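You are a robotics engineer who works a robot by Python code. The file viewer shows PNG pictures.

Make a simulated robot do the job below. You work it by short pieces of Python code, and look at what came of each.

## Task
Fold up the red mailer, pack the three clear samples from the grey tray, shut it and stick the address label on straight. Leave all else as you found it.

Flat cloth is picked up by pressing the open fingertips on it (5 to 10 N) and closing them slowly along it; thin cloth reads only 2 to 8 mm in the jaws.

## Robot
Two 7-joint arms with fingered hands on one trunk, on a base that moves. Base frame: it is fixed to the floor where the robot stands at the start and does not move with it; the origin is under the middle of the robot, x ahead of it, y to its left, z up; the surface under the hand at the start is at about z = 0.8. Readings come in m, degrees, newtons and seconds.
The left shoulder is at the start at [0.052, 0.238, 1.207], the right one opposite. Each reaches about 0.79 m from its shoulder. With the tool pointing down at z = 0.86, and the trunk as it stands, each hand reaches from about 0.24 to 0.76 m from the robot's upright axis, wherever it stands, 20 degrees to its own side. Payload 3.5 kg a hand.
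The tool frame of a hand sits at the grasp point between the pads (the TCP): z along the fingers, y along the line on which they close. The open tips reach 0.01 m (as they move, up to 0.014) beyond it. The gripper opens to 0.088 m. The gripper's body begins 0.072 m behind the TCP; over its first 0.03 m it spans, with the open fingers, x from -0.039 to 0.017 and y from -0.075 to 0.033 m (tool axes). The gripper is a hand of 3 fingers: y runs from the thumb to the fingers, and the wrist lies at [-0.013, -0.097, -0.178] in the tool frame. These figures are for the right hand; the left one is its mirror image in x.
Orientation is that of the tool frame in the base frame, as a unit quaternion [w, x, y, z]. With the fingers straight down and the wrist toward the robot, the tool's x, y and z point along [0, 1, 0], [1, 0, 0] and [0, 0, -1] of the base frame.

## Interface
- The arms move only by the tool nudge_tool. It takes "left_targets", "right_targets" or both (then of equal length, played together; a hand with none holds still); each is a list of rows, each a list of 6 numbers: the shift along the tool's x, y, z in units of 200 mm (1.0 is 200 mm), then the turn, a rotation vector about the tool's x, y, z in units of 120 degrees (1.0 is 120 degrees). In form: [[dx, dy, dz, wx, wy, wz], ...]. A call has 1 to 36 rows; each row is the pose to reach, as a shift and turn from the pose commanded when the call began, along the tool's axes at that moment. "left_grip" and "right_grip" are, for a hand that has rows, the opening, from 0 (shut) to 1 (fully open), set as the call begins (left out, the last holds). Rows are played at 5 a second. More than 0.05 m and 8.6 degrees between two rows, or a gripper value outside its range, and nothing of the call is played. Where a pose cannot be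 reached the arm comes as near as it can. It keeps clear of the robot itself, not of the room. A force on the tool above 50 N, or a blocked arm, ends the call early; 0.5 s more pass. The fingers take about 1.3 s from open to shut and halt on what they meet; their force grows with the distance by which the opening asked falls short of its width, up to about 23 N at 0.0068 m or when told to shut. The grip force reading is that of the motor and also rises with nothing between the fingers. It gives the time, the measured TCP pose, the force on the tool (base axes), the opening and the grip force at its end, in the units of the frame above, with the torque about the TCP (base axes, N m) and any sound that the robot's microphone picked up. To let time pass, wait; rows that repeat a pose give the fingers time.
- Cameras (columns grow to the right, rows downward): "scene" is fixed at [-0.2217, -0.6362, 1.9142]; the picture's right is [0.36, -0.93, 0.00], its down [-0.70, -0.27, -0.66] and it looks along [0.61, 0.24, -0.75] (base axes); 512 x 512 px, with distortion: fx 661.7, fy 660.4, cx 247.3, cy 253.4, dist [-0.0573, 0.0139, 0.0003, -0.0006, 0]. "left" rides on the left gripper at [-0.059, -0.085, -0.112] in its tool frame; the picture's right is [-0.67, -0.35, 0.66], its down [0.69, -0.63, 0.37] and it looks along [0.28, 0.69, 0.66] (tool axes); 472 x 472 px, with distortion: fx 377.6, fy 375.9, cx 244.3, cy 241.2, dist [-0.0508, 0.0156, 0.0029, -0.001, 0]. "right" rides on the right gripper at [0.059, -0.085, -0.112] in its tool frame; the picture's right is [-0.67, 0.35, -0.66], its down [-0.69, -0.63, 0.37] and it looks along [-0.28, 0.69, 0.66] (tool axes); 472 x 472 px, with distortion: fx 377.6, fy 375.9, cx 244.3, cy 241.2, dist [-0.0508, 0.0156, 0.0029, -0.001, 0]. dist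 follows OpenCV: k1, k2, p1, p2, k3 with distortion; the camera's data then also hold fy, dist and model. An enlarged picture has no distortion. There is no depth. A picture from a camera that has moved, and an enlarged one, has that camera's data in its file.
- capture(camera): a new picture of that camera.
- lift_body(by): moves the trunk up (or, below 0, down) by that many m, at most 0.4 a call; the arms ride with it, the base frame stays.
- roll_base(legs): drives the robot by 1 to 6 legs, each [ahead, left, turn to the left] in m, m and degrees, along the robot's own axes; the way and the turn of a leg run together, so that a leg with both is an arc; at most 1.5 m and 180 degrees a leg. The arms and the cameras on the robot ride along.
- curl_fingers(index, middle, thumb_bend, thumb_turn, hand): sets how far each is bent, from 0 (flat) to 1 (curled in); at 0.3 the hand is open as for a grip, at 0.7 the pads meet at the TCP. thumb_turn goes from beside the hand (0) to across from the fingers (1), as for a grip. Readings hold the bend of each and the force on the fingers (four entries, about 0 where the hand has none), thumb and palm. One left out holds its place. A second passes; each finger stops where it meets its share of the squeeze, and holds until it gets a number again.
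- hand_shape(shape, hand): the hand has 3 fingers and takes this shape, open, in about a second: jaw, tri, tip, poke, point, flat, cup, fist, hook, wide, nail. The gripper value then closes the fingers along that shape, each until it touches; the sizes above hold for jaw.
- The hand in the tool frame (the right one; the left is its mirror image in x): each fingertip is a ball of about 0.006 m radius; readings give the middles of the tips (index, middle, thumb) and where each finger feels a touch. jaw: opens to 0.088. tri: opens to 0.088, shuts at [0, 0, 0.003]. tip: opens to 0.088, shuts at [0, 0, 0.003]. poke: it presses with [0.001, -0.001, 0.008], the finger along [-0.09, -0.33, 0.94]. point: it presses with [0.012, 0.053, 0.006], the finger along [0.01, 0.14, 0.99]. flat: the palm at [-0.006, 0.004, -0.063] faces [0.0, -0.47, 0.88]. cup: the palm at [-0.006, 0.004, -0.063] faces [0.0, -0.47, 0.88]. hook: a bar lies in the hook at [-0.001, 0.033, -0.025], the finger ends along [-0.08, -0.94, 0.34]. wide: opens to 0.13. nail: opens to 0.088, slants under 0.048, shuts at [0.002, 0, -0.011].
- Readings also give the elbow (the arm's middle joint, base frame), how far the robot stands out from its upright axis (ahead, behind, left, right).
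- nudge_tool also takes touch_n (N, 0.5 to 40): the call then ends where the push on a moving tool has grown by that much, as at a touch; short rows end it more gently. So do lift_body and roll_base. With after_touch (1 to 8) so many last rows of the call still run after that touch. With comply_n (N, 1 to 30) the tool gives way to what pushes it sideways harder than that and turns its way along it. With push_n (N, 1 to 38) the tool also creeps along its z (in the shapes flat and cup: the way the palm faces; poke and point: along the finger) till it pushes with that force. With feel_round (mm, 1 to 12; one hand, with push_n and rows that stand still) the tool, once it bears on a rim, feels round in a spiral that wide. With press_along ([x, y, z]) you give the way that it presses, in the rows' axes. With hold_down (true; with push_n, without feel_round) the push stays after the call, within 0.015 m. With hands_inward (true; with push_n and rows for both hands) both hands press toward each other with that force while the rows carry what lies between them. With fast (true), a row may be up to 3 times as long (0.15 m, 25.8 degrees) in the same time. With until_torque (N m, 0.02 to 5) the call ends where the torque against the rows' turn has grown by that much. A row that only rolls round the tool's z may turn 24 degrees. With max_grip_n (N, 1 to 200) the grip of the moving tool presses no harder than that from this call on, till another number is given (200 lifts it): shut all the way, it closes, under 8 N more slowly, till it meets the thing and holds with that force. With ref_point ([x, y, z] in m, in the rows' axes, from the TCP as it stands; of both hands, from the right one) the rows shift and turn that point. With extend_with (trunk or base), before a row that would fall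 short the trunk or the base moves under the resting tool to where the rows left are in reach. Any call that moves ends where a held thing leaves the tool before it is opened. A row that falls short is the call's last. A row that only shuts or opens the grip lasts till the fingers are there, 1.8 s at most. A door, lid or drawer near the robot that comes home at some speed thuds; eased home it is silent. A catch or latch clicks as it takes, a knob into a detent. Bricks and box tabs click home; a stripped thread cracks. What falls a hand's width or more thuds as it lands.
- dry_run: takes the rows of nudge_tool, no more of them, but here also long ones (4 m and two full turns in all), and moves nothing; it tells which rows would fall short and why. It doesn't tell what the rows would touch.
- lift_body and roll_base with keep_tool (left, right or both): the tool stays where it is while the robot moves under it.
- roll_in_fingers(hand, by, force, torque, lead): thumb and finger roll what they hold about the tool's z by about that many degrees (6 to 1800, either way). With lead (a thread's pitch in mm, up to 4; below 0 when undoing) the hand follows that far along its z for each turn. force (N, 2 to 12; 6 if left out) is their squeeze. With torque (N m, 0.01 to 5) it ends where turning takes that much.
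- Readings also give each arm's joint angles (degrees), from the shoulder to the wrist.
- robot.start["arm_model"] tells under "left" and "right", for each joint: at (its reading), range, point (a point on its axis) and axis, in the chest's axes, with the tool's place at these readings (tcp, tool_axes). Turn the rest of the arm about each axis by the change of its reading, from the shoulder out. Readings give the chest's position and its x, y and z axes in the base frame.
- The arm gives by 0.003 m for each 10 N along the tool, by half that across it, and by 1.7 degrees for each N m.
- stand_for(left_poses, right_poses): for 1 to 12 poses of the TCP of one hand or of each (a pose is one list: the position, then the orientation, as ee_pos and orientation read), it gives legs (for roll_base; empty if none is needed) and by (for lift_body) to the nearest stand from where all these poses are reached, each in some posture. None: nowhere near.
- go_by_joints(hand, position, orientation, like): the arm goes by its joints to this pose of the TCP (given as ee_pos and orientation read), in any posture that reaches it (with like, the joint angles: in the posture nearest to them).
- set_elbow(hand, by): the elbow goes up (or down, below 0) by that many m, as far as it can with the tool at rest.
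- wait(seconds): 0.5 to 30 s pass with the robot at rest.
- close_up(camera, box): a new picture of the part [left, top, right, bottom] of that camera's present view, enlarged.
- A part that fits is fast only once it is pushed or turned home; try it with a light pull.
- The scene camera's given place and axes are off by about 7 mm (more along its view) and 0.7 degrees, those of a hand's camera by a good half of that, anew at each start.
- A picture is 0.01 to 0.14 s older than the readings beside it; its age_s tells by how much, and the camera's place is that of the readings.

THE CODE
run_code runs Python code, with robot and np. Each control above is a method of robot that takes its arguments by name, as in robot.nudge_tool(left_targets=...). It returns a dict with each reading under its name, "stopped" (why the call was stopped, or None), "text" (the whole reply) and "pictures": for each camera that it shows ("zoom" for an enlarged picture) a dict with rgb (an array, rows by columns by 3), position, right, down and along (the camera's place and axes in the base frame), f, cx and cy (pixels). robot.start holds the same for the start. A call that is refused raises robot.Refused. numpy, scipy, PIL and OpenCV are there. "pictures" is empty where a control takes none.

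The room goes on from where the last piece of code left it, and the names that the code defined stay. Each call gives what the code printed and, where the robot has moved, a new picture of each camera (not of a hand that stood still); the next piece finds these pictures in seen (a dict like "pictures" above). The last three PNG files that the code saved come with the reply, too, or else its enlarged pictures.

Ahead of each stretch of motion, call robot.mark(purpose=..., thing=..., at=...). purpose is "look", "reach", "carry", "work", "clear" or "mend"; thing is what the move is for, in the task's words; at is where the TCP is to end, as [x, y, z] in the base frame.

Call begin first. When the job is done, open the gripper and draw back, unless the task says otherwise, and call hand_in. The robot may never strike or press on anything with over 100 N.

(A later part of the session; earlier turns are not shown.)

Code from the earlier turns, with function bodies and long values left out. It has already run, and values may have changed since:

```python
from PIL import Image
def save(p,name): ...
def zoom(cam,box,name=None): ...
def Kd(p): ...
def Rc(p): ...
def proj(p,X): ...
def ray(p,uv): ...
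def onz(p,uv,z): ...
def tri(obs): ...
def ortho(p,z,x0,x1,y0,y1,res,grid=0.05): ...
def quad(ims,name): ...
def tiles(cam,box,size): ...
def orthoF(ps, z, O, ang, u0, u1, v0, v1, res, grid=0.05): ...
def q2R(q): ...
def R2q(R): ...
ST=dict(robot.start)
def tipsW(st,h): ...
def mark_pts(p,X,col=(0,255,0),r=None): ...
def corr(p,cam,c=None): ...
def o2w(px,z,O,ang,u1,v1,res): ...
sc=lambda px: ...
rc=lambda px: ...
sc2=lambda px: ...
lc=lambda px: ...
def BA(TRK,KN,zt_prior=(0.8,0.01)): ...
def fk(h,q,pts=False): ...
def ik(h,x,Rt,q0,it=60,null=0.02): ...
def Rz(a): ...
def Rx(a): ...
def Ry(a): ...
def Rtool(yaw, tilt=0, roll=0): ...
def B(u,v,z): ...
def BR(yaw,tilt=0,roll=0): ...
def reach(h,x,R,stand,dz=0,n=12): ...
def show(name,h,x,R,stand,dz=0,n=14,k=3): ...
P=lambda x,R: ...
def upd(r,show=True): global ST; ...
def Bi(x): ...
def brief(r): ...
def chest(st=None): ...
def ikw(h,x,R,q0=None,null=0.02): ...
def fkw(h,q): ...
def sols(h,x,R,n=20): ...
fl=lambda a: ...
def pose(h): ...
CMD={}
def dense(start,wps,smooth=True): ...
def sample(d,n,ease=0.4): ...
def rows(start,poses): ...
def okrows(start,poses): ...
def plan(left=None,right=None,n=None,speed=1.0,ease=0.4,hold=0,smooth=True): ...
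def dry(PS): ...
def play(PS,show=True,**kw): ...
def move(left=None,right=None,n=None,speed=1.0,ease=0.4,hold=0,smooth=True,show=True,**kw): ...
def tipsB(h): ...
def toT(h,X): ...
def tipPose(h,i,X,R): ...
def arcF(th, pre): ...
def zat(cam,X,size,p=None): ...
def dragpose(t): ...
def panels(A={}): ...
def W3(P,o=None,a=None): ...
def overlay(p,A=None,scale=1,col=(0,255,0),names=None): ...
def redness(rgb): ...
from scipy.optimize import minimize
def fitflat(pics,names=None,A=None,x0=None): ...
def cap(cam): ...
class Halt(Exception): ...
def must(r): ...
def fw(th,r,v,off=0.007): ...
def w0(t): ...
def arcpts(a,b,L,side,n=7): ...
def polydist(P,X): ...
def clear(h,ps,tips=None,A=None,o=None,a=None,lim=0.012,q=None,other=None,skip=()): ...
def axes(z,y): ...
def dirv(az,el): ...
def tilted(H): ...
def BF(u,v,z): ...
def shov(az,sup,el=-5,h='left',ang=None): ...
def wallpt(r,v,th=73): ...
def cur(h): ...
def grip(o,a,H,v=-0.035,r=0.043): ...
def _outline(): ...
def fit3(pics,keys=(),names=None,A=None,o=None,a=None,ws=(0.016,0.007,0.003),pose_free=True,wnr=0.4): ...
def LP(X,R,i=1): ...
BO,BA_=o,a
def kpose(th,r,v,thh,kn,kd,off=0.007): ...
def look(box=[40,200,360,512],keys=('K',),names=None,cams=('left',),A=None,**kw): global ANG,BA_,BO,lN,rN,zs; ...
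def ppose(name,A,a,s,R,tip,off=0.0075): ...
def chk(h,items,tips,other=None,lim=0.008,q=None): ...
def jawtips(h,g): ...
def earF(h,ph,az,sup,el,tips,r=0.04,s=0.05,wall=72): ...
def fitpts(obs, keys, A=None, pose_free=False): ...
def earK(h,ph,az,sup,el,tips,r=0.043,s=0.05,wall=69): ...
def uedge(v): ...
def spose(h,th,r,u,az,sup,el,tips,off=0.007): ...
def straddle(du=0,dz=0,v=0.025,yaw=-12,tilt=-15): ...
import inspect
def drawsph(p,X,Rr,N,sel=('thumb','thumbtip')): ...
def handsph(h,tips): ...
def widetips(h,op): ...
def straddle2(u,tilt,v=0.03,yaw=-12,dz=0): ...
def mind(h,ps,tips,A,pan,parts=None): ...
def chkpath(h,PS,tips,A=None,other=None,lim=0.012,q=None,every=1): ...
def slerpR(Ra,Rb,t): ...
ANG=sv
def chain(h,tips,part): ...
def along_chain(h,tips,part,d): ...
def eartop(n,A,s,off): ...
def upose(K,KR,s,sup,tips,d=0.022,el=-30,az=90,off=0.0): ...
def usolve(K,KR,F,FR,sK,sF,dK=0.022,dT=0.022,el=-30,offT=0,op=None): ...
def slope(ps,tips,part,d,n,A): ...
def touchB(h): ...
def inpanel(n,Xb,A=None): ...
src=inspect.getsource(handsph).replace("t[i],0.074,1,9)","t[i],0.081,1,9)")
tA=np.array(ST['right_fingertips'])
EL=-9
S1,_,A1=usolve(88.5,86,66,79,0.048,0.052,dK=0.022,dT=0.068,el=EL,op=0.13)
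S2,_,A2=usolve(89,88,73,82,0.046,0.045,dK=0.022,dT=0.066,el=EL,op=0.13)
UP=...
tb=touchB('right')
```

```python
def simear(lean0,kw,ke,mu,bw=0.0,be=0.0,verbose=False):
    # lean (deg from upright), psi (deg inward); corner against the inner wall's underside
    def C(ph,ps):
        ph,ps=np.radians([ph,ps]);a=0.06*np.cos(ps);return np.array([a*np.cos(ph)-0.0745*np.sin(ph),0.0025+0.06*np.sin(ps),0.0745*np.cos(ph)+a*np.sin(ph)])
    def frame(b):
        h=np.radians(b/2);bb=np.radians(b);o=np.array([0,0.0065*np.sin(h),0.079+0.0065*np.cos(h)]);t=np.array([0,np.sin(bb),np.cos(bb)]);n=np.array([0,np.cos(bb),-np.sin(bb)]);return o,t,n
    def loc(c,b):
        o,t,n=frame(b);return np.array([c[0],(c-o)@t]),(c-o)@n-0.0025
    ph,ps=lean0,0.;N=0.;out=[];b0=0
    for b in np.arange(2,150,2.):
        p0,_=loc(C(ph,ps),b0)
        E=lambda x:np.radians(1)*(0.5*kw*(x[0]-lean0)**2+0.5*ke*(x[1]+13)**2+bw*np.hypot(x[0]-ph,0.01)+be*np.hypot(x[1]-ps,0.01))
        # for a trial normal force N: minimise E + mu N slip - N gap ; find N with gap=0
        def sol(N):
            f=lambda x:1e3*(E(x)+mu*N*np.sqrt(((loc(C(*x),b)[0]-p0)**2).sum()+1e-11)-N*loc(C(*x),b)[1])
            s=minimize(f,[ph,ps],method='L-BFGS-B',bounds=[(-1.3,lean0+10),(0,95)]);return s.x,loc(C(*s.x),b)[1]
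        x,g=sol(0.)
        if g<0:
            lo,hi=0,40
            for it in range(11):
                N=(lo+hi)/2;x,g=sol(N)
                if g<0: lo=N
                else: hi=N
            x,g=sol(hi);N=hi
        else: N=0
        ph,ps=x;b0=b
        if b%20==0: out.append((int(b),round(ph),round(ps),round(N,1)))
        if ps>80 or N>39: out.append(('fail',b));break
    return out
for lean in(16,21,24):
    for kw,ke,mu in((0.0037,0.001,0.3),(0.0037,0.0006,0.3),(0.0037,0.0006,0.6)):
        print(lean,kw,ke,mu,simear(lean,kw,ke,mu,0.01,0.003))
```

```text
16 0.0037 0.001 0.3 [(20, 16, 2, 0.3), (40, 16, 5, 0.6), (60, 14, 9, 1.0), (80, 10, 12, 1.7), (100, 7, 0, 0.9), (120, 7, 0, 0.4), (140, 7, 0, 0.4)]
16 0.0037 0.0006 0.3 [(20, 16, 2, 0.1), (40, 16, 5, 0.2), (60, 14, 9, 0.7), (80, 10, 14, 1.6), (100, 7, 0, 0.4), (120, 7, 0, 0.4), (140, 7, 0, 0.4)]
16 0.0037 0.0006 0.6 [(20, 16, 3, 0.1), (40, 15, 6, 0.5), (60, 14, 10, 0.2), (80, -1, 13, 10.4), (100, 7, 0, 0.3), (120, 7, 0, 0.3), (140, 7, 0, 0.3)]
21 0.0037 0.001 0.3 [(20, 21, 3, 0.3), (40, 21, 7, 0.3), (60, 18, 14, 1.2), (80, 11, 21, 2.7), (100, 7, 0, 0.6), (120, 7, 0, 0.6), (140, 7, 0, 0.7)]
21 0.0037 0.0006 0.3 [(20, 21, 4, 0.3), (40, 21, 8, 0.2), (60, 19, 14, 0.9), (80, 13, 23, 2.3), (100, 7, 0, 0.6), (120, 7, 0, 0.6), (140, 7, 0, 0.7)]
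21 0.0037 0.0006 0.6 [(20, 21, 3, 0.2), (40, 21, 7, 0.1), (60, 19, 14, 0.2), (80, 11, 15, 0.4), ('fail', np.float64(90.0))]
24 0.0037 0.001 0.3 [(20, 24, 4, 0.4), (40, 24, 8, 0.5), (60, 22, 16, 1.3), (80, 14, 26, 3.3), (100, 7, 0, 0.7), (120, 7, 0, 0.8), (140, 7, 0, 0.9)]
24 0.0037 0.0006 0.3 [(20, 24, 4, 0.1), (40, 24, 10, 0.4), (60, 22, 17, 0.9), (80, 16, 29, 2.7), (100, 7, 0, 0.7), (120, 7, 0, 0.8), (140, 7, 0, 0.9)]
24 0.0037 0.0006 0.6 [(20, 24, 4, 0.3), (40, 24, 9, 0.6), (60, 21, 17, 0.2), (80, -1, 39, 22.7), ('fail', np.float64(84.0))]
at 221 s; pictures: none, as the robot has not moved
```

```python
ST['right_touch']=[None]*3
look(keys=('OR','FR','F','K','KR'),cams=('right','left'),A={'K':69,'KR':77,'F':66})
def earpinch(h,n,A,s,ht,lean,up=0.0):
    panels(A);F=panels.FR[n];Rw=Rz(BA_)@F[0];sg={'FL':-1,'FR':1,'KL':1,'KR':-1}[n]
    X=W3(F[1]+F[0]@np.array([sg*ht,s,0]))[0];l=np.radians(lean)
    z=-sg*Rw[:,0]*np.cos(l)-Rw[:,1]*np.sin(l);R=axes(z,Rw[:,2]);return (X-R@np.array([0,0,0.003])-z*up,R)
t4=widetips('right',0.042);t0_=widetips('right',0.003)
p1,R1=pose('right')
pre=(p1+Rz(BA_)@np.array([0.016,0.002,-0.011]),R1)
print('pre',clear('right',pre,t4,{**ANG,'F':85,'FR':82},lim=0.01))
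G0=earpinch('right','KR',ANG,0.047,0.052,14);G0u=earpinch('right','KR',ANG,0.047,0.052,14,0.05)
wa=[(pre[0]+Rz(BA_)@np.array([-0.004,0,0.03]),R1),(B(0.015,-0.095,0.15),slerpR(R1,G0[1],0.45)),(G0u[0]+[0,0,0.015],slerpR(R1,G0[1],0.93)),earpinch('right','KR',ANG,0.047,0.052,14,0.03),G0]
P2=sample(dense(pre,wa,True),20,0.4)
q=chkpath('right',P2,t4,{**ANG,'F':74},lim=0.012,other=('left',pose('left'),None))
GP=[(K,earpinch('right','KR',{**ANG,'K':K,'KR':KR},0.047,0.052,14),{**ANG,'K':K,'KR':KR}) for K,KR in((76,86),(83,93),(89,96))]
q=chk('right',GP,t0_,q=q,lim=0.015,other=('left',pose('left'),None))
```

```text
fit d [-0.0001  0.0006  0.    ] ang -26.53 {'OR': np.float64(41.7), 'FR': np.float64(74.7), 'F': np.float64(66.6), 'K': np.float64(69.1), 'KR': np.float64(73.9)} -165.4
edge 0.0569
pre {'thumb-FR': -4, 'palm-FR': 4, 'middle-KR': 6, 'palm-OR': 9, 'wrist-OR': -3, 'palm-SR': 8, 'wrist-SR': -4, 'palm-IR': 9, 'wrist-IR': -6}
0 [-0.012 -0.071  0.105] [  7  46 -33 107  52   0  73] 0.0 {'palm-FR': 12}
1 [-0.012 -0.071  0.114] [ 12  52 -38 108  52   4  73] 0.0 {}
2 [-0.011 -0.072  0.122] [ 20  59 -47 107  50  11  74] 0.0 {'wrist-IR': 9}
3 [-0.008 -0.074  0.13 ] [ 28  64 -57 105  45  18  77] 0.0 {'wrist-IR': 4}
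4 [-0.005 -0.077  0.137] [ 37  68 -66 103  38  24  81] 0.0 {'wrist-IR': 7}
5 [-0.001 -0.081  0.142] [ 45  69 -73 100  29  30  84] 0.0 {}
6 [ 0.004 -0.085  0.146] [ 52  70 -80  96  20  36  87] 0.0 {}
7 [ 0.009 -0.089  0.149] [ 58  69 -84  92  11  42  89] 0.0 {}
8 [ 0.014 -0.094  0.15 ] [ 62  68 -88  87   3  48  89] 0.0 {}
9 [ 0.019 -0.099  0.15 ] [ 66  66 -90  82  -5  55  87] 0.0 {}
10 [ 0.027 -0.105  0.149] [ 70  64 -92  77 -12  62  85] 0.0 {}
11 [ 0.035 -0.113  0.148] [ 73  61 -93  71 -19  68  81] 0.0 {}
12 [ 0.043 -0.12   0.147] [ 75  59 -95  65 -26  75  77] 0.0 {}
13 [ 0.051 -0.127  0.144] [ 77  56 -96  60 -32  81  72] 0.0 {}
14 [ 0.057 -0.132  0.141] [ 79  53 -97  57 -37  85  66] 0.0 {}
15 [ 0.06  -0.136  0.138] [ 81  52 -98  54 -42  87  62] 0.0 {}
16 [ 0.062 -0.137  0.134] [ 82  51 -99  54 -45  88  59] 0.0 {}
17 [ 0.061 -0.137  0.121] [  82   49 -100   54  -48   87   56] 0.0 {}
18 [ 0.059 -0.136  0.095] [  81   47 -101   54  -50   85   54] 0.0 {}
19 [ 0.056 -0.134  0.069] [  78   45 -100   51  -50   84   52] 0.0 {'wrist-DR': 9}
76 [ 0.046 -0.124  0.066] [  79   55 -100   74  -49   54   77] 0.0 {'indextip-KR': 0, 'middletip-KR': 0, 'thumb-KR': 7, 'thumbtip-KR': 1}
83 [ 0.038 -0.118  0.061] [  80   60 -104   87  -52   34   93] 0.0 {'indextip-KR': 0, 'middletip-KR': 0, 'thumb-KR': 7, 'thumbtip-KR': 1}
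89 [ 0.033 -0.116  0.057] [  82   62 -109   95  -55   19  103] 0.0 {'indextip-KR': 0, 'middletip-KR': 0, 'thumb-KR': 7, 'thumbtip-KR': 1}
at 221 s; pictures: o1.png, o2.png
```

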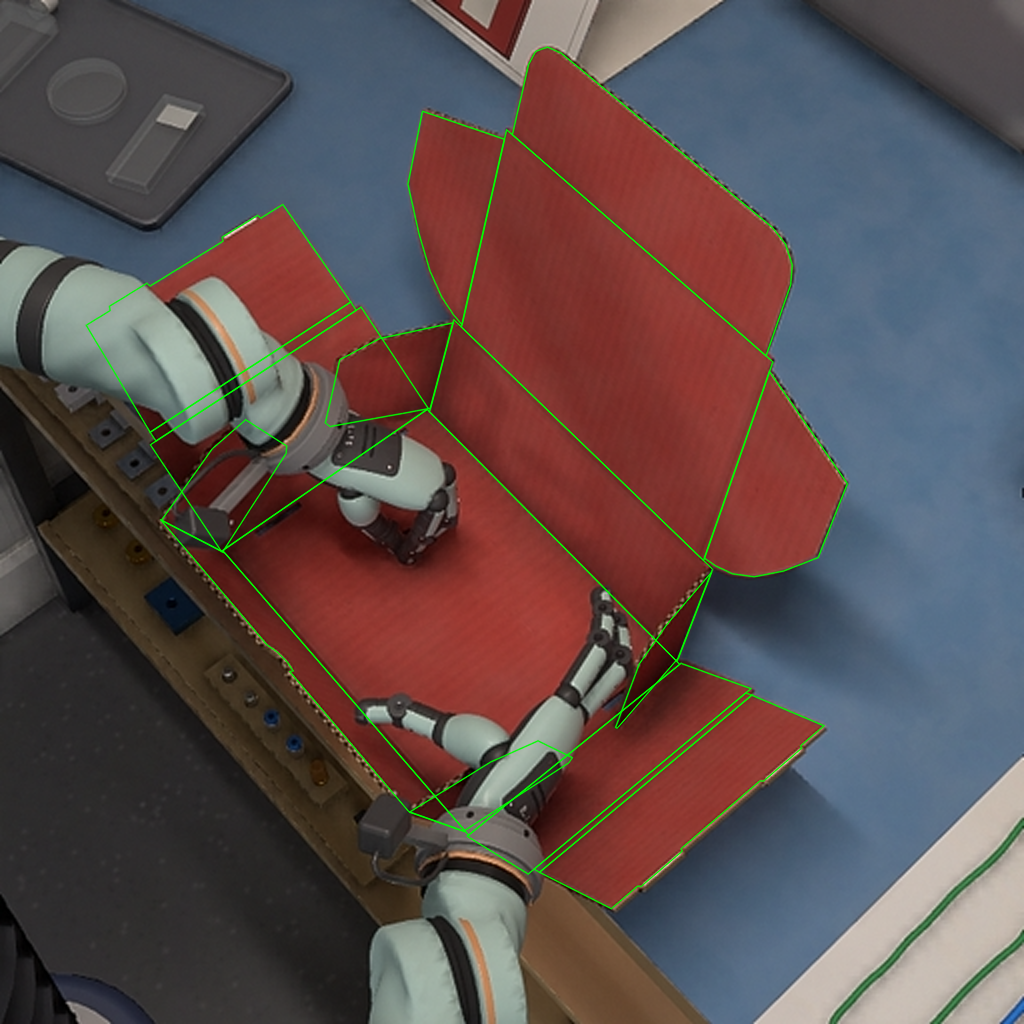

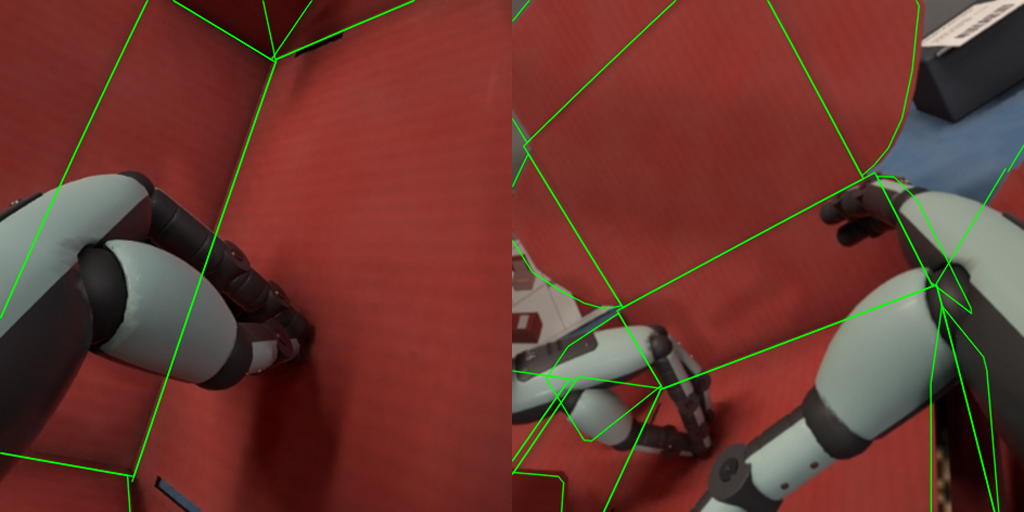

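```python
LN=18
G0=earpinch('right','KR',ANG,0.047,0.052,LN);G0u=earpinch('right','KR',ANG,0.047,0.052,LN,0.05)
robot.mark(purpose='work',thing='red mailer (front wall up)',at=fl(pre[0]))
r=must(move(right=[pre],n=5,right_grip=0.042/0.13))
lp=cap('left');zz=corr(zoom('scene',[40,200,360,512]),'scene');_=fit3([zz],keys=('F','FR'),A={**ANG,'F':82},pose_free=False)
Image.fromarray(overlay(zz,_[2],2)).save('a.png')
robot.mark(purpose='reach',thing='back right ear of the red mailer',at=fl(G0[0]))
wa=[(pre[0]+Rz(BA_)@np.array([-0.006,0,0.032]),R1),(B(0.012,-0.095,0.15),slerpR(R1,G0[1],0.45)),(G0u[0]+[0,0,0.012],slerpR(R1,G0[1],0.95)),earpinch('right','KR',ANG,0.047,0.052,LN,0.04)]
PS=plan(right=wa);d=dry(PS)
if 'every row' in d['text']:
    r=must(play(PS))
    look(keys=('OR','FR','F','K','KR'),cams=('right','left'),A={'F':73})
```

```text
t 222.7 stopped: None
  left box [0.003  0.0413 0.011 ] F [-4.7  1.9 19.4] op 0.0 ff [0.1, 0.0, 0.0, 0.0, 38.4, 0.1] q [47, 22, -58, 89, 50, -68, 45]
  right box [-0.0096 -0.0718  0.0748] F [ 0.6 -0.1  1.3] op 0.0579 ff [0.0, 0.0, 0.1, 0.0, 1.7, 0.1] q [10, 46, -38, 102, 50, 6, 72]
  | left_touch: [-, -, [0.0001, -0.0049, 0.0056]]
  | right_touch: [-, -, [-0.0024, -0.0268, -0.0717]]
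  | right joints allow a turn about the tool's z of: [150.0, -360.0]
  err right 0.0025 0.2 rows 5
fit d [0. 0. 0.] ang -26.53 {'F': np.float64(70.3), 'FR': np.float64(83.0)} -149.9
dry: every row is in reach
right fingertips at the last pose, as now bent (base frame): [[0.31, -0.379, 0.911], [0.324, -0.382, 0.91], [0.302, -0.438, 0.905]]
t 227.5 stopped: None
  left box [0.003  0.0412 0.011 ] F [-3.9  2.2 18.8] op 0.0 ff [0.0, 0.1, 0.1, 0.1, 38.4, 0.0] q [47, 22, -58, 89, 50, -68, 45]
  right box [ 0.0599 -0.1366  0.1102] F [ 0.3 -0.2 -0.1] op 0.0404 ff [0.1, 0.1, 0.1, 0.0, 0.1, 0.0] q [83, 52, -101, 62, -47, 77, 56]
  | left_touch: [-, -, [0.0002, -0.005, 0.0059]]
  | right joints allow a turn about the tool's z of: [80.0, -360.0]
  err right 0.0027 0.2 rows 20
fit d [-0.0007 -0.0007  0.    ] ang -26.51 {'OR': np.float64(41.3), 'FR': np.float64(74.1), 'F': np.float64(70.8), 'K': np.float64(69.0), 'KR': np.float64(74.0)} -146.9
edge 0.0562
at 227 s; pictures: scene, right, a.png, o1.png, o2.png
```

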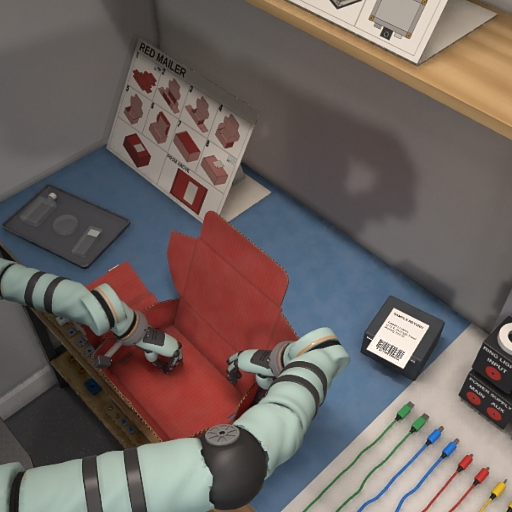

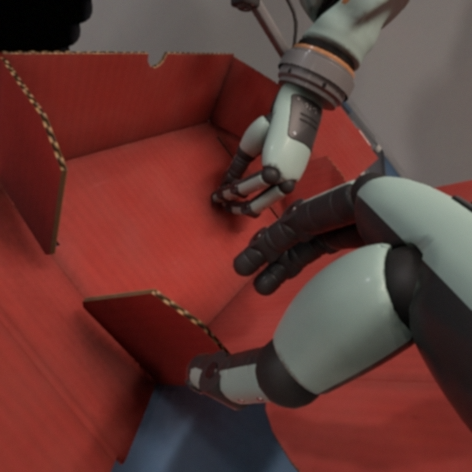

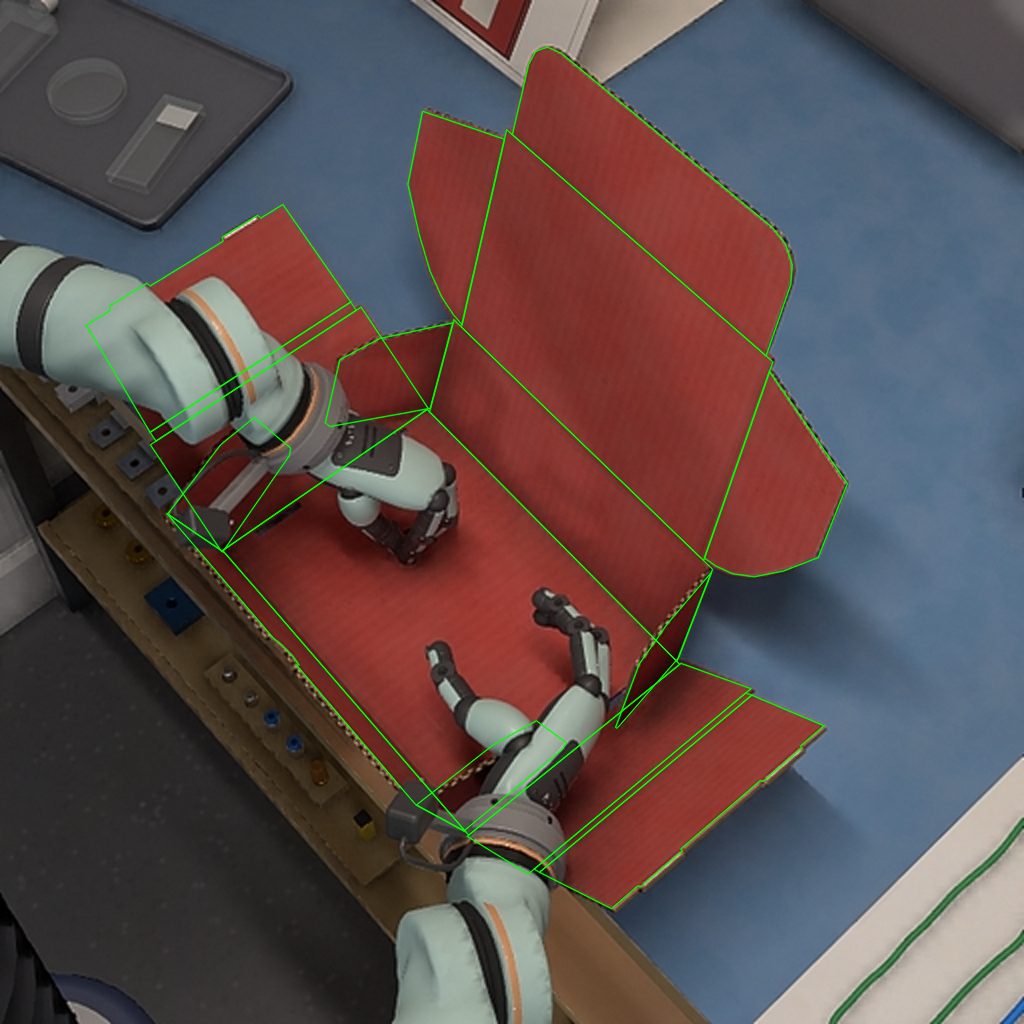

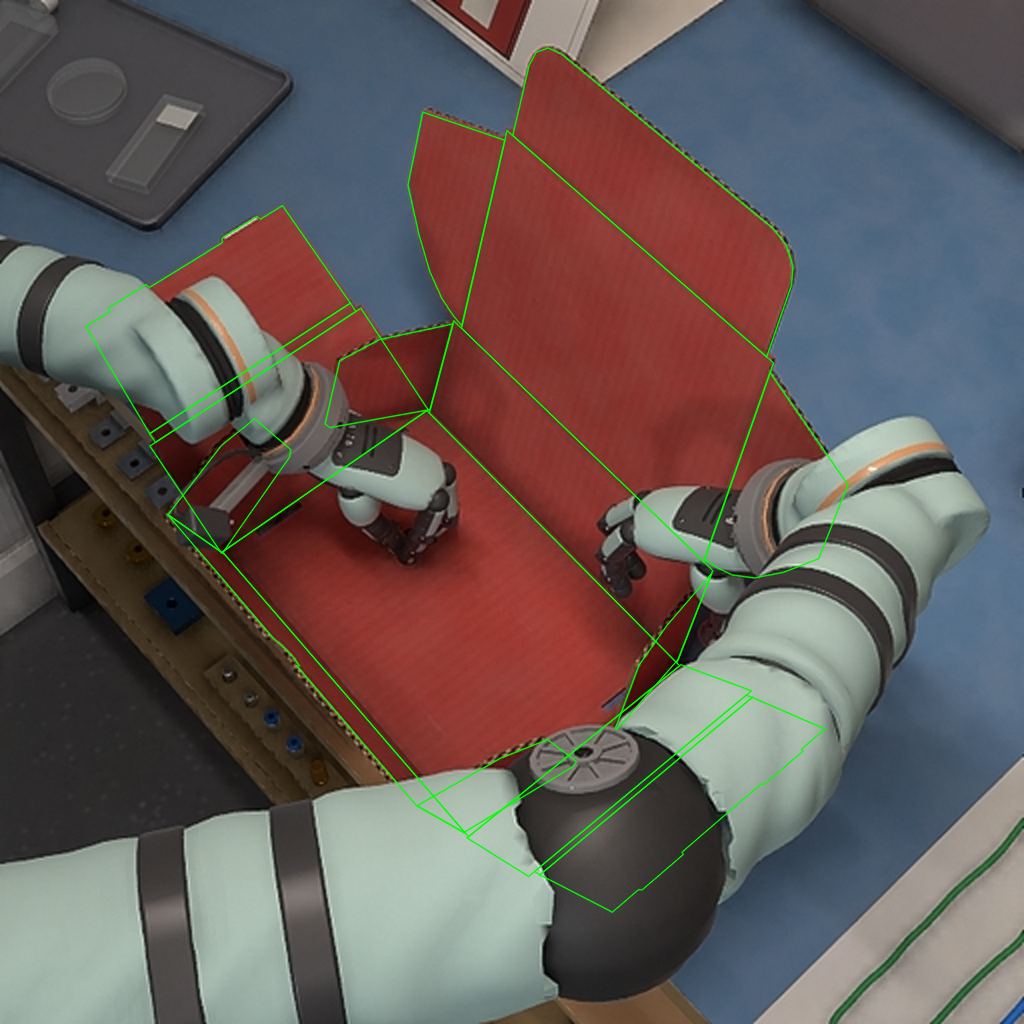

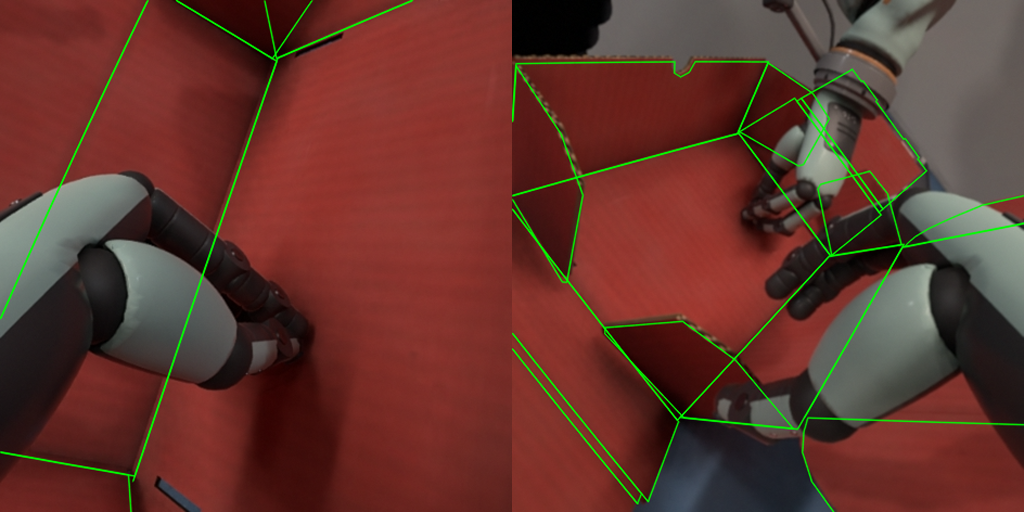

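```python
G0=earpinch('right','KR',ANG,0.047,0.052,LN)
r=must(move(right=[G0],n=4))
r=must(move(right=[G0],n=1,right_grip=0.0,max_grip_n=200))
print(ST['right_fingertips'],touchB('right'))
GP=[earpinch('right','KR',{**ANG,'K':K,'KR':KR},0.047,0.052,LN) for K,KR in((76,84),(83,92),(88.5,96))]
robot.mark(purpose='work',thing='red mailer (back wall upright, by its ear)',at=fl(GP[-1][0]))
if ST['right_gripper_force']>8:
    r=must(move(right=GP,n=7,hold=1))
look(keys=('K','F'),cams=('right','left'),A={'K':87,'KR':96})
```

```text
t 228.7 stopped: None
  left box [0.0038 0.0419 0.011 ] F [-5.   2.1 19.2] op 0.0 ff [0.0, 0.1, 0.0, 0.0, 38.6, 0.1] q [47, 22, -58, 89, 50, -68, 45]
  right box [ 0.0557 -0.1332  0.0673] F [-0.4 -0.2 -0.2] op 0.0404 ff [0.1, 0.0, 0.0, 0.0, 0.0, 0.0] q [79, 49, -101, 59, -47, 75, 54]
  | left_touch: [-, -, [-0.0004, -0.0053, 0.0066]]
  | right joints allow a turn about the tool's z of: [80.0, -50.0]
  err right 0.0015 0.3 rows 4
t 229.4 stopped: None
  left box [0.0038 0.0419 0.0109] F [-5.1  1.3 19.4] op 0.0 ff [0.0, 0.0, 0.1, 0.0, 39.0, 0.0] q [47, 22, -58, 89, 50, -68, 45]
  right box [ 0.0547 -0.1341  0.0683] F [-0.2  0.   0.5] op 0.0259 ff [0.0, 0.0, 0.0, 0.0, 0.0, 0.0] q [79, 49, -101, 59, -47, 76, 54]
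  | left_touch: [-, -, [-0.0003, -0.0051, 0.0064]]
  | right joints allow a turn about the tool's z of: [80.0, -50.0]
  err right 0.0011 0.4 rows 1
[[0.005, 0.018, 0.0049], [-0.0088, 0.0189, 0.0036], [-0.0001, -0.0196, 0.0023]] [None, None, array([ 0.0687, -0.1653,  0.1368])]
fit d [ 0.0007 -0.0006  0.    ] ang -26.43 {'K': np.float64(84.7), 'F': np.float64(70.3)} -87.7
edge 0.0569
at 230 s; pictures: scene, right, o1.png, o2.png
```

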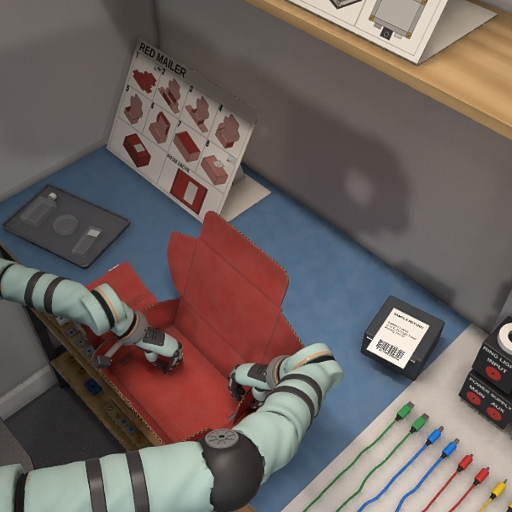

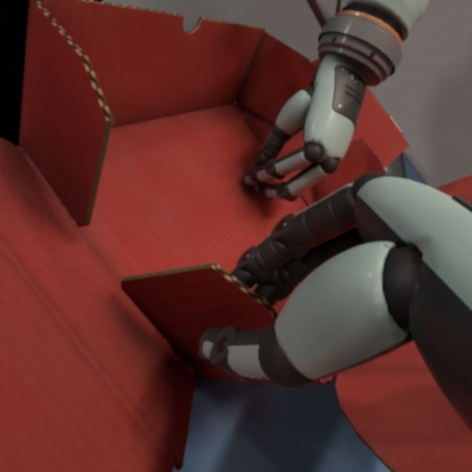

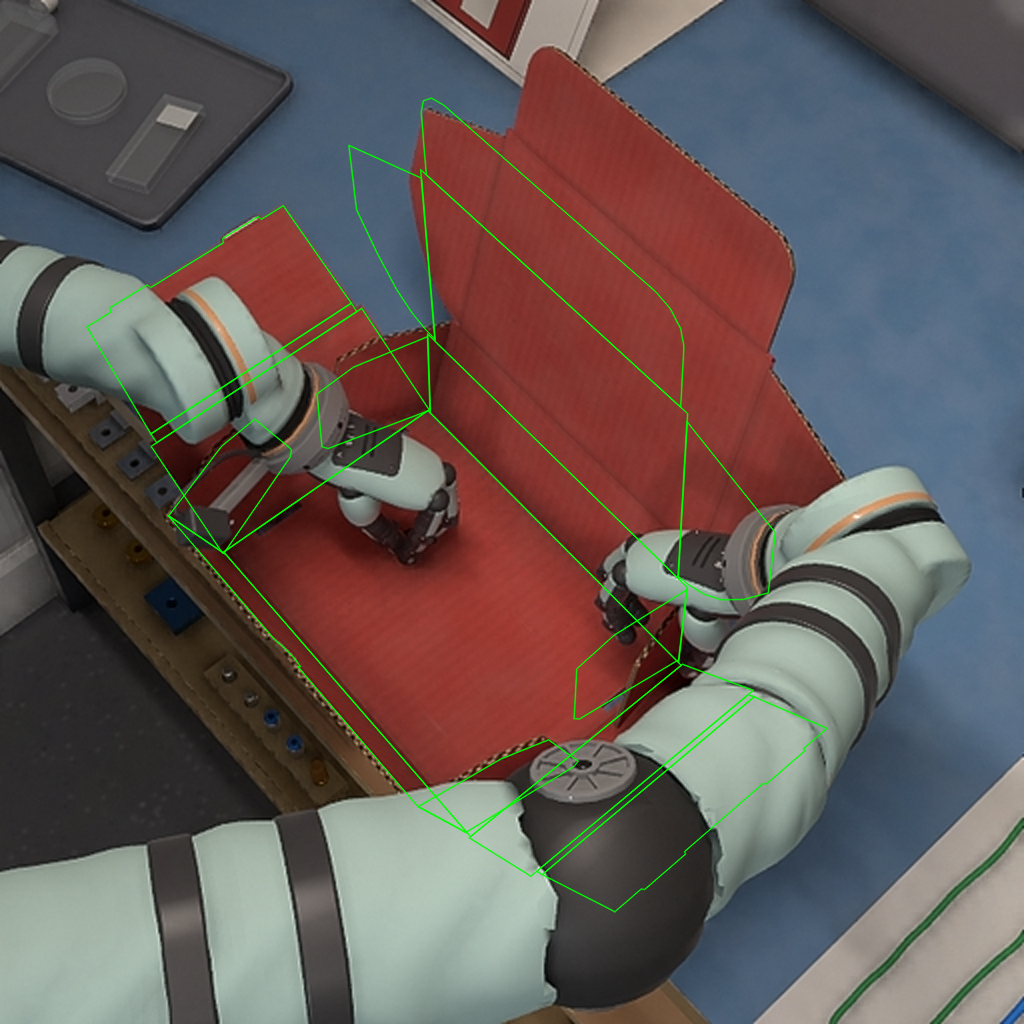

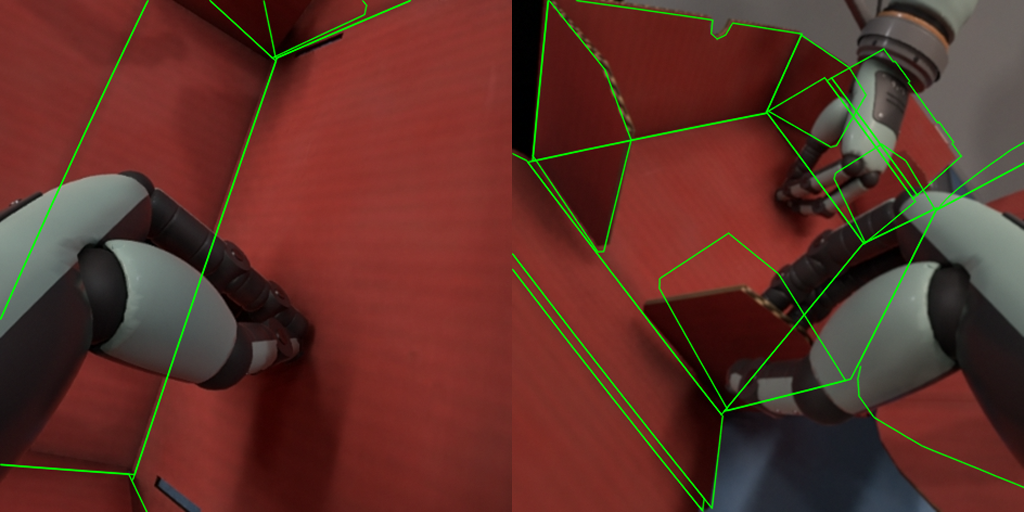

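```python
_upd=upd
def upd(r,show=True):
    for h in('left','right'):
        if h+'_ee_pos' in r and h+'_touch' not in r: ST[h+'_touch']=[None]*3
    return _upd(r,show)
def grip(h,g,**kw):
    return upd(robot.nudge_tool(**{h+'_targets':[[0]*6],h+'_grip':g},**kw))
ANG.update(K=69,KR=74);BA_=-26.5
r=must(grip('right',0.0))
print(ST['right_fingertips'],ST['right_gripper_force'],touchB('right'))
if ST['right_gripper_force']>8 and ST['right_opening']<0.006:
    r=must(move(right=GP,n=7,hold=1))
    look(keys=('K','F'),cams=('right','left'),A={'K':87,'KR':96})
```

```text
t 230.8 stopped: None
  left box [0.0031 0.0425 0.011 ] F [-6.   2.  19.1] op 0.0 ff [0.0, 0.0, 0.0, 0.1, 38.6, 0.0] q [47, 22, -58, 89, 50, -68, 45]
  right box [ 0.0549 -0.1339  0.0688] F [0.8 0.8 0.1] op 0.0 ff [14.1, 7.1, 0.1, 0.0, 21.1, 0.0] q [79, 49, -101, 59, -47, 76, 54]
  | left_mean force: [-3.71, 4.26, 19.55]
  | left_touch: [-, -, [-0.0005, -0.0047, 0.0062]]
  | right_mean force: [0.37, 0.33, 0.31]
  | right_touch: [[0.0045, -0.0008, 0.002], [-0.0088, 0.0003, 0.0029], [0.0002, -0.0039, 0.0023]]
  | right joints allow a turn about the tool's z of: [80.0, -50.0]
[[0.0055, 0.0023, 0.0031], [-0.0068, 0.0031, 0.0034], [-0.0004, -0.0075, 0.0022]] 23.1 [array([ 0.0507, -0.1357,  0.0669]), array([ 0.0631, -0.131 ,  0.0656]), array([ 0.0556, -0.1375,  0.0661])]
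t 232.8 stopped: None
  left box [0.0033 0.0424 0.0109] F [-6.1  2.2 19.9] op 0.0 ff [0.1, 0.0, 0.1, 0.1, 39.1, 0.1] q [47, 22, -58, 89, 50, -68, 45]
  right box [ 0.0305 -0.1139  0.059 ] F [2.3 0.1 0. ] op 0.0 ff [13.5, 8.0, 0.0, 0.0, 21.3, 0.1] q [88, 61, -116, 99, -51, 10, 105]
  | left_touch: [-, -, [0.0003, -0.005, 0.0062]]
  | right_touch: [[0.0035, -0.001, 0.0029], [-0.008, -0.001, 0.0033], [-0.0003, -0.0045, 0.0018]]
  | right joints allow a turn about the tool's z of: [180.0, -240.0]
  err right 0.0027 0.3 rows 8
fit d [ 0.0007 -0.0001  0.    ] ang -26.59 {'K': np.float64(87.0), 'F': np.float64(69.9)} -131.9
edge 0.0576
at 233 s; pictures: scene, right, o1.png, o2.png
```

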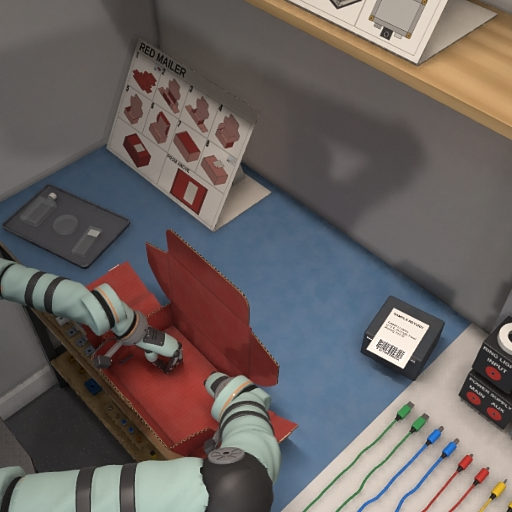

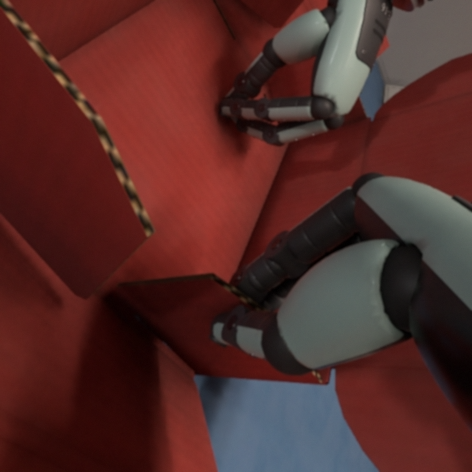

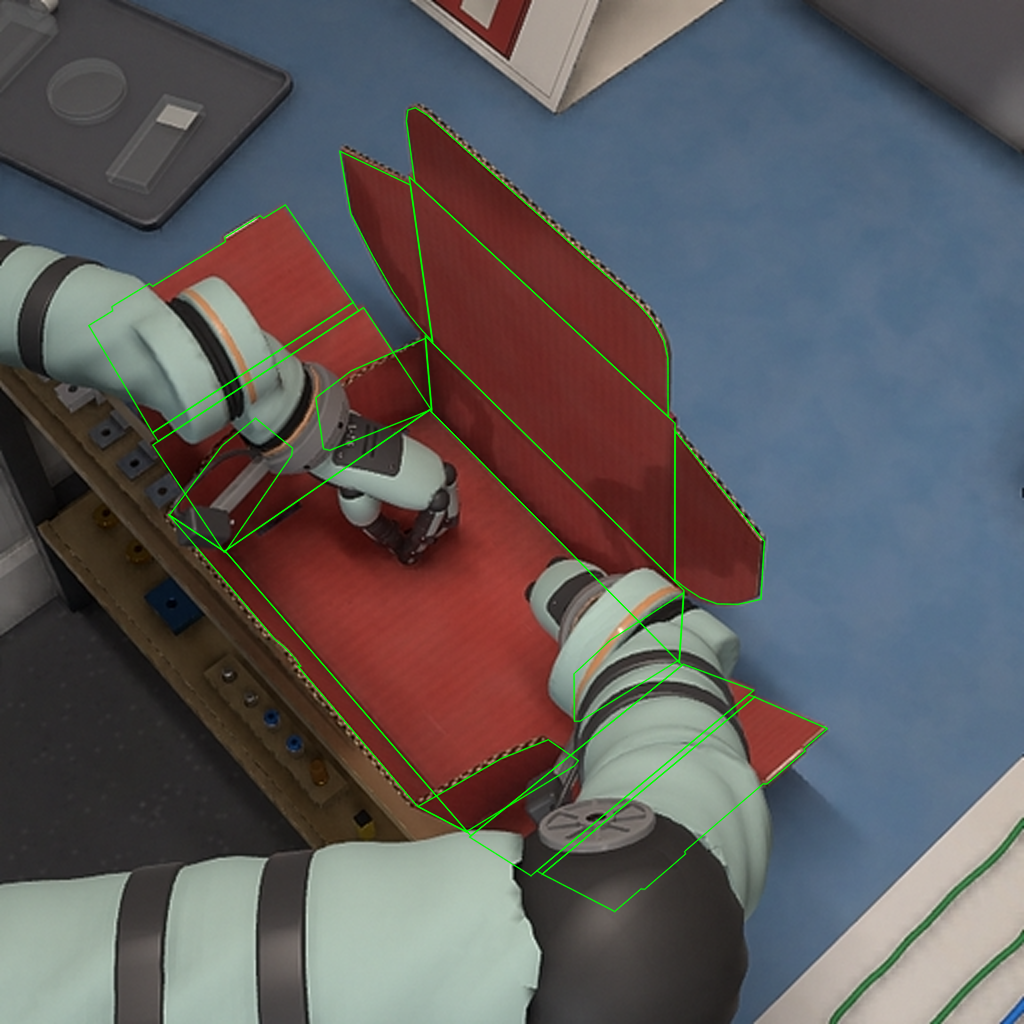

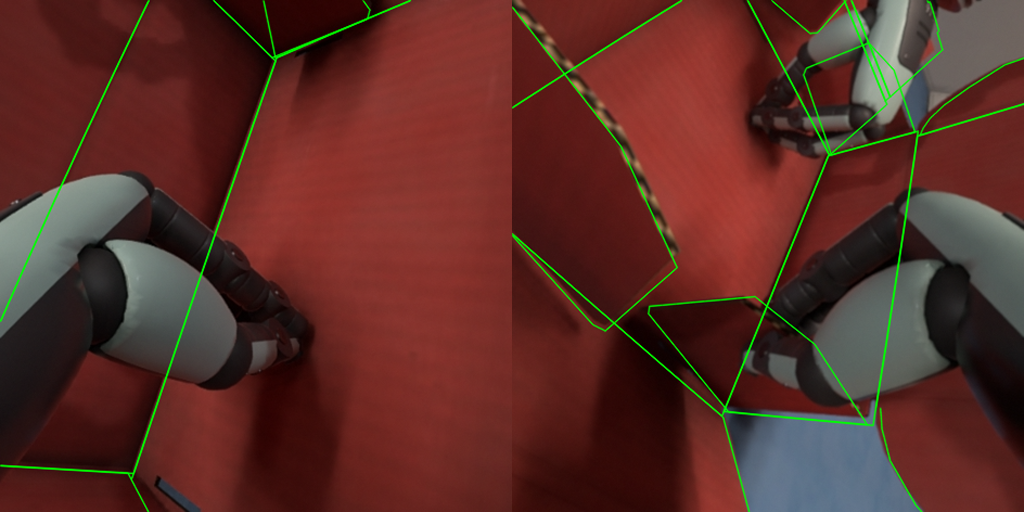

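```python
ANG.update(OL=34,SL=1,IL=0,FL=77,KL=84,FR=74,KR=96,OR=41,F=70.3)
tl6=widetips('left',0.058)
def tipmid(t): return (t[0]+t[1])/2
def sideA(h,ol,b):
    n='L' if h=='left' else 'R';return {**ANG,'O'+n:ol,'S'+n:b/2,'I'+n:b/2,'F'+n:max(ANG['F'+n],min(ol+20,90)) if ol>60 else ANG['F'+n],'K'+n:max(ANG['K'+n],90) if ol>60 else ANG['K'+n]}
def ipose(h,ol,b,rho,u,R,tips,off=0.0075):
    # finger tips on the outer face of the inner wall, rho from its top hinge
    n='IL' if h=='left' else 'IR';A=sideA(h,ol,b);panels(A);F=panels.FR[n];X=F[1]+F[0]@np.array([0,rho,-off]);X[0]=u
    tt=[R@t for t in tips[:2]];nrm=Rz(BA_)@F[0][:,2];k=int(np.argmax([t@nrm for t in tt]));m=(tt[0]+tt[1])/2;m=m+nrm*((tt[k]-m)@nrm)
    return ((ol,b),(B(*X)-m,R),A)
def ST_(h,tilt,lean=0): return BR(-90 if h=='left' else 90,tilt,lean)
RL=[(27,0,0.058,-0.036,shov(-82,12,0)),(40,4,0.054,-0.034,shov(-82,10,0)),(57,10,0.055,-0.025,shov(-88,-18,-10)),(72,16,0.057,-0.008,shov(-90,-50,-24)),(84,22,0.059,0.008,shov(-90,-78,-38)),(90,34,0.058,0.014,ST_('left',46)),(90,52,0.054,0.014,ST_('left',42)),(90,72,0.049,0.014,ST_('left',38)),(90,92,0.044,0.014,ST_('left',36)),(90,108,0.046,0.014,ST_('left',33)),(90,120,0.05,0.014,ST_('left',30))]
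itL=[ipose('left',*w,tl6) for w in RL];s0=itL[0][1]
p0,R0=pose('left')
wl=[(p0+[0,0,0.04],R0),(B(-0.012,0.06,0.115),slerpR(R0,s0[1],0.1)),(B(-0.085,0.16,0.145),slerpR(R0,s0[1],0.5)),(B(-0.125,0.245,0.11),slerpR(R0,s0[1],0.9)),(s0[0]+Rz(BA_)@np.array([-0.03,0.018,-0.002]),s0[1]),s0]
CMD.pop('left',None)
PS=plan(left=wl,speed=0.95)
q=chkpath('left',PS['left'],tl6,lim=0.012,other=('right',pose('right'),None))
q=chk('left',itL,tl6,q=q,lim=0.008,other=('right',pose('right'),None))
for lab,ps,A in itL[5:]: print(lab,'thumb',Bi(ps[0]+ps[1]@tl6[2]).round(4))
dry(PS)
```

```text
0 [0.002 0.042 0.036] [ 49  22 -57  92  53 -72  47] 0.0 {}
1 [0.001 0.044 0.067] [ 50  24 -54  96  57 -76  50] 0.0 {}
2 [-0.007  0.053  0.104] [ 50  27 -51 103  62 -80  55] 0.0 {}
3 [-0.017  0.066  0.119] [ 47  31 -48 108  65 -79  58] 0.0 {}
4 [-0.029  0.081  0.128] [ 43  34 -44 112  66 -76  60] 0.0 {}
5 [-0.043  0.098  0.135] [ 38  38 -40 117  67 -72  62] 0.0 {}
6 [-0.058  0.118  0.14 ] [ 31  42 -36 121  69 -67  63] 0.0 {}
7 [-0.072  0.138  0.144] [ 24  45 -32 124  71 -61  62] 0.0 {}
8 [-0.084  0.158  0.145] [ 18  48 -28 126  73 -54  60] 0.0 {}
9 [-0.093  0.176  0.144] [ 11  50 -24 126  77 -47  57] 0.0 {}
10 [-0.102  0.194  0.14 ] [  5  51 -21 125  83 -40  51] 0.0 {}
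11 [-0.109  0.21   0.135] [ -1  52 -19 124  92 -34  43] 0.0 {}
12 [-0.116  0.225  0.127] [ -6  50 -17 122 102 -31  33] 0.0 {}
13 [-0.122  0.237  0.118] [-10  47 -14 119 113 -31  26] 0.0 {'middle-IL': 8, 'middletip-IL': 12}
14 [-0.125  0.248  0.106] [-13  42 -12 115 120 -34  20] 0.0 {'index-IL': 10, 'indextip-IL': 9, 'middle-IL': 8, 'middletip-IL': 6}
15 [-0.111  0.265  0.072] [-12  35  -9 105 129 -42  14] 0.0 {}
16 [-0.094  0.273  0.061] [ -9  32  -8  99 132 -44  14] 0.0 {}
17 [-0.07   0.255  0.063] [ -5  31 -11  98 129 -41  16] 0.0 {}
(27, 0) [-0.07   0.255  0.063] [ -5  31 -11  98 128 -41  16] 0.0 {'indextip-IL': 0}
(40, 4) [-0.068  0.234  0.093] [ -5  33 -13 104 122 -35  20] 0.0 {'indextip-IL': 0}
(57, 10) [-0.059  0.204  0.111] [  0  23  -7 100 127 -52  -6] 0.0 {'indextip-IL': 0, 'middletip-IL': 8}
(72, 16) [-0.033  0.173  0.118] [ 12  18  -5  91 130 -69 -29] 0.0 {'indextip-IL': 0, 'middletip-IL': 4}
(84, 22) [-0.003  0.145  0.121] [ 26  18  -8  80 131 -85 -44] 0.0 {'indextip-IL': 0, 'middletip-IL': 2}
(90, 34) [0.012 0.121 0.115] [ 34  17 -11  71 132 -94 -53] 0.0 {'indextip-IL': 0, 'middletip-IL': 0}
(90, 52) [0.012 0.11  0.104] [ 35  16 -12  72 127 -92 -53] 0.0 {'thumbtip-OL': 4, 'thumbtip-SL': 4, 'indextip-IL': 0, 'middletip-IL': 0}
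(90, 72) [0.012 0.104 0.088] [ 35  16 -14  71 122 -91 -52] 0.0 {'thumbtip-KL': 3, 'thumbtip-OL': 0, 'indextip-IL': 0, 'middletip-IL': 0}
(90, 92) [0.012 0.104 0.072] [ 35  15 -15  69 120 -91 -54] 0.0 {'thumbtip-KL': 3, 'thumbtip-OL': 1, 'indextip-IL': 0, 'middletip-IL': 0}
(90, 108) [0.012 0.103 0.06 ] [ 36  15 -16  69 117 -90 -53] 0.0 {'thumbtip-KL': 3, 'thumbtip-OL': 0, 'indextip-IL': 0, 'middletip-IL': 0}
(90, 120) [0.012 0.102 0.05 ] [ 36  15 -17  69 114 -89 -53] 0.0 {'thumbtip-KL': 4, 'thumbtip-OL': 1, 'indextip-IL': 0, 'middletip-IL': 0}
(90, 34) thumb [0.012  0.1441 0.0883]
(90, 52) thumb [0.012  0.1348 0.0783]
(90, 72) thumb [0.012  0.1306 0.0646]
(90, 92) thumb [0.012  0.1312 0.0495]
(90, 108) thumb [0.012  0.1309 0.0389]
(90, 120) thumb [0.012  0.1314 0.03  ]
dry: every row is in reach
left fingertips at the last pose, as now bent (base frame): [[0.37, -0.003, 0.86], [0.368, -0.003, 0.848], [0.366, -0.002, 0.855]]
at 233 s; pictures: scene
```

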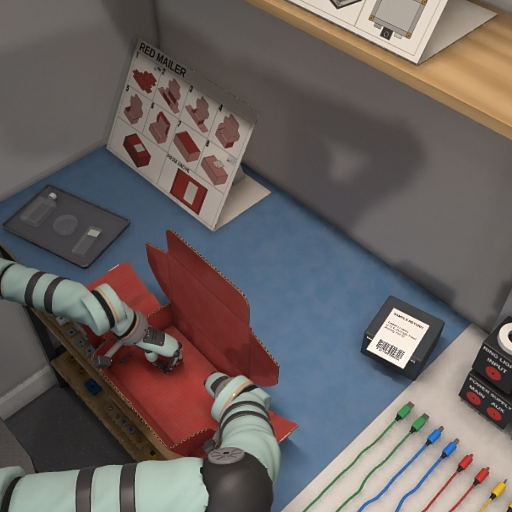

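```python
wl=[(p0+[0,0,0.04],R0),(B(-0.012,0.06,0.12),slerpR(R0,s0[1],0.1)),(B(-0.09,0.16,0.15),slerpR(R0,s0[1],0.5)),(B(-0.138,0.245,0.115),slerpR(R0,s0[1],0.9)),(s0[0]+Rz(BA_)@np.array([-0.045,0.022,0.008]),s0[1])]
robot.mark(purpose='reach',thing='red mailer (left side wall)',at=fl(s0[0]))
r=must(move(left=wl,left_grip=0.058/0.088,max_grip_n=200))
CMD.pop('left',None)
print(ST['left_fingertips'])
look(keys=('K','F','OL','FL','KL'),cams=('right','left'))
```

```text
t 236.6 stopped: None
  left box [-0.1152  0.2794  0.0646] F [ 0.3  0.8 -0.3] op 0.0575 ff [0.0, 0.0, 0.0, 0.1, 0.0, 0.0] q [-14, 34, -7, 103, 135, -45, 12]
  right box [ 0.0304 -0.1135  0.0589] F [0.3 0.3 1.9] op 0.0 ff [14.4, 8.1, 0.1, 0.1, 22.1, 0.0] q [89, 62, -117, 99, -51, 9, 106]
  | right_touch: [[0.0049, -0.0004, 0.0029], [-0.0067, -0.0002, 0.0032], [0.0014, -0.0043, 0.0021]]
  | left joints allow a turn about the tool's z of: [70.0, -130.0]
  err left 0.0071 0.1 rows 17
[[-0.0048, 0.0351, 0.0039], [0.0095, 0.0351, 0.0031], [-0.0003, -0.0359, 0.0022]]
fit d [0.0003 0.0016 0.    ] ang -27.11 {'K': np.float64(87.2), 'F': np.float64(69.9), 'OL': np.float64(32.9), 'FL': np.float64(47.0), 'KL': np.float64(95.7)} -181.8
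edge 0.0579
at 237 s; pictures: scene, left, o1.png, o2.png
```

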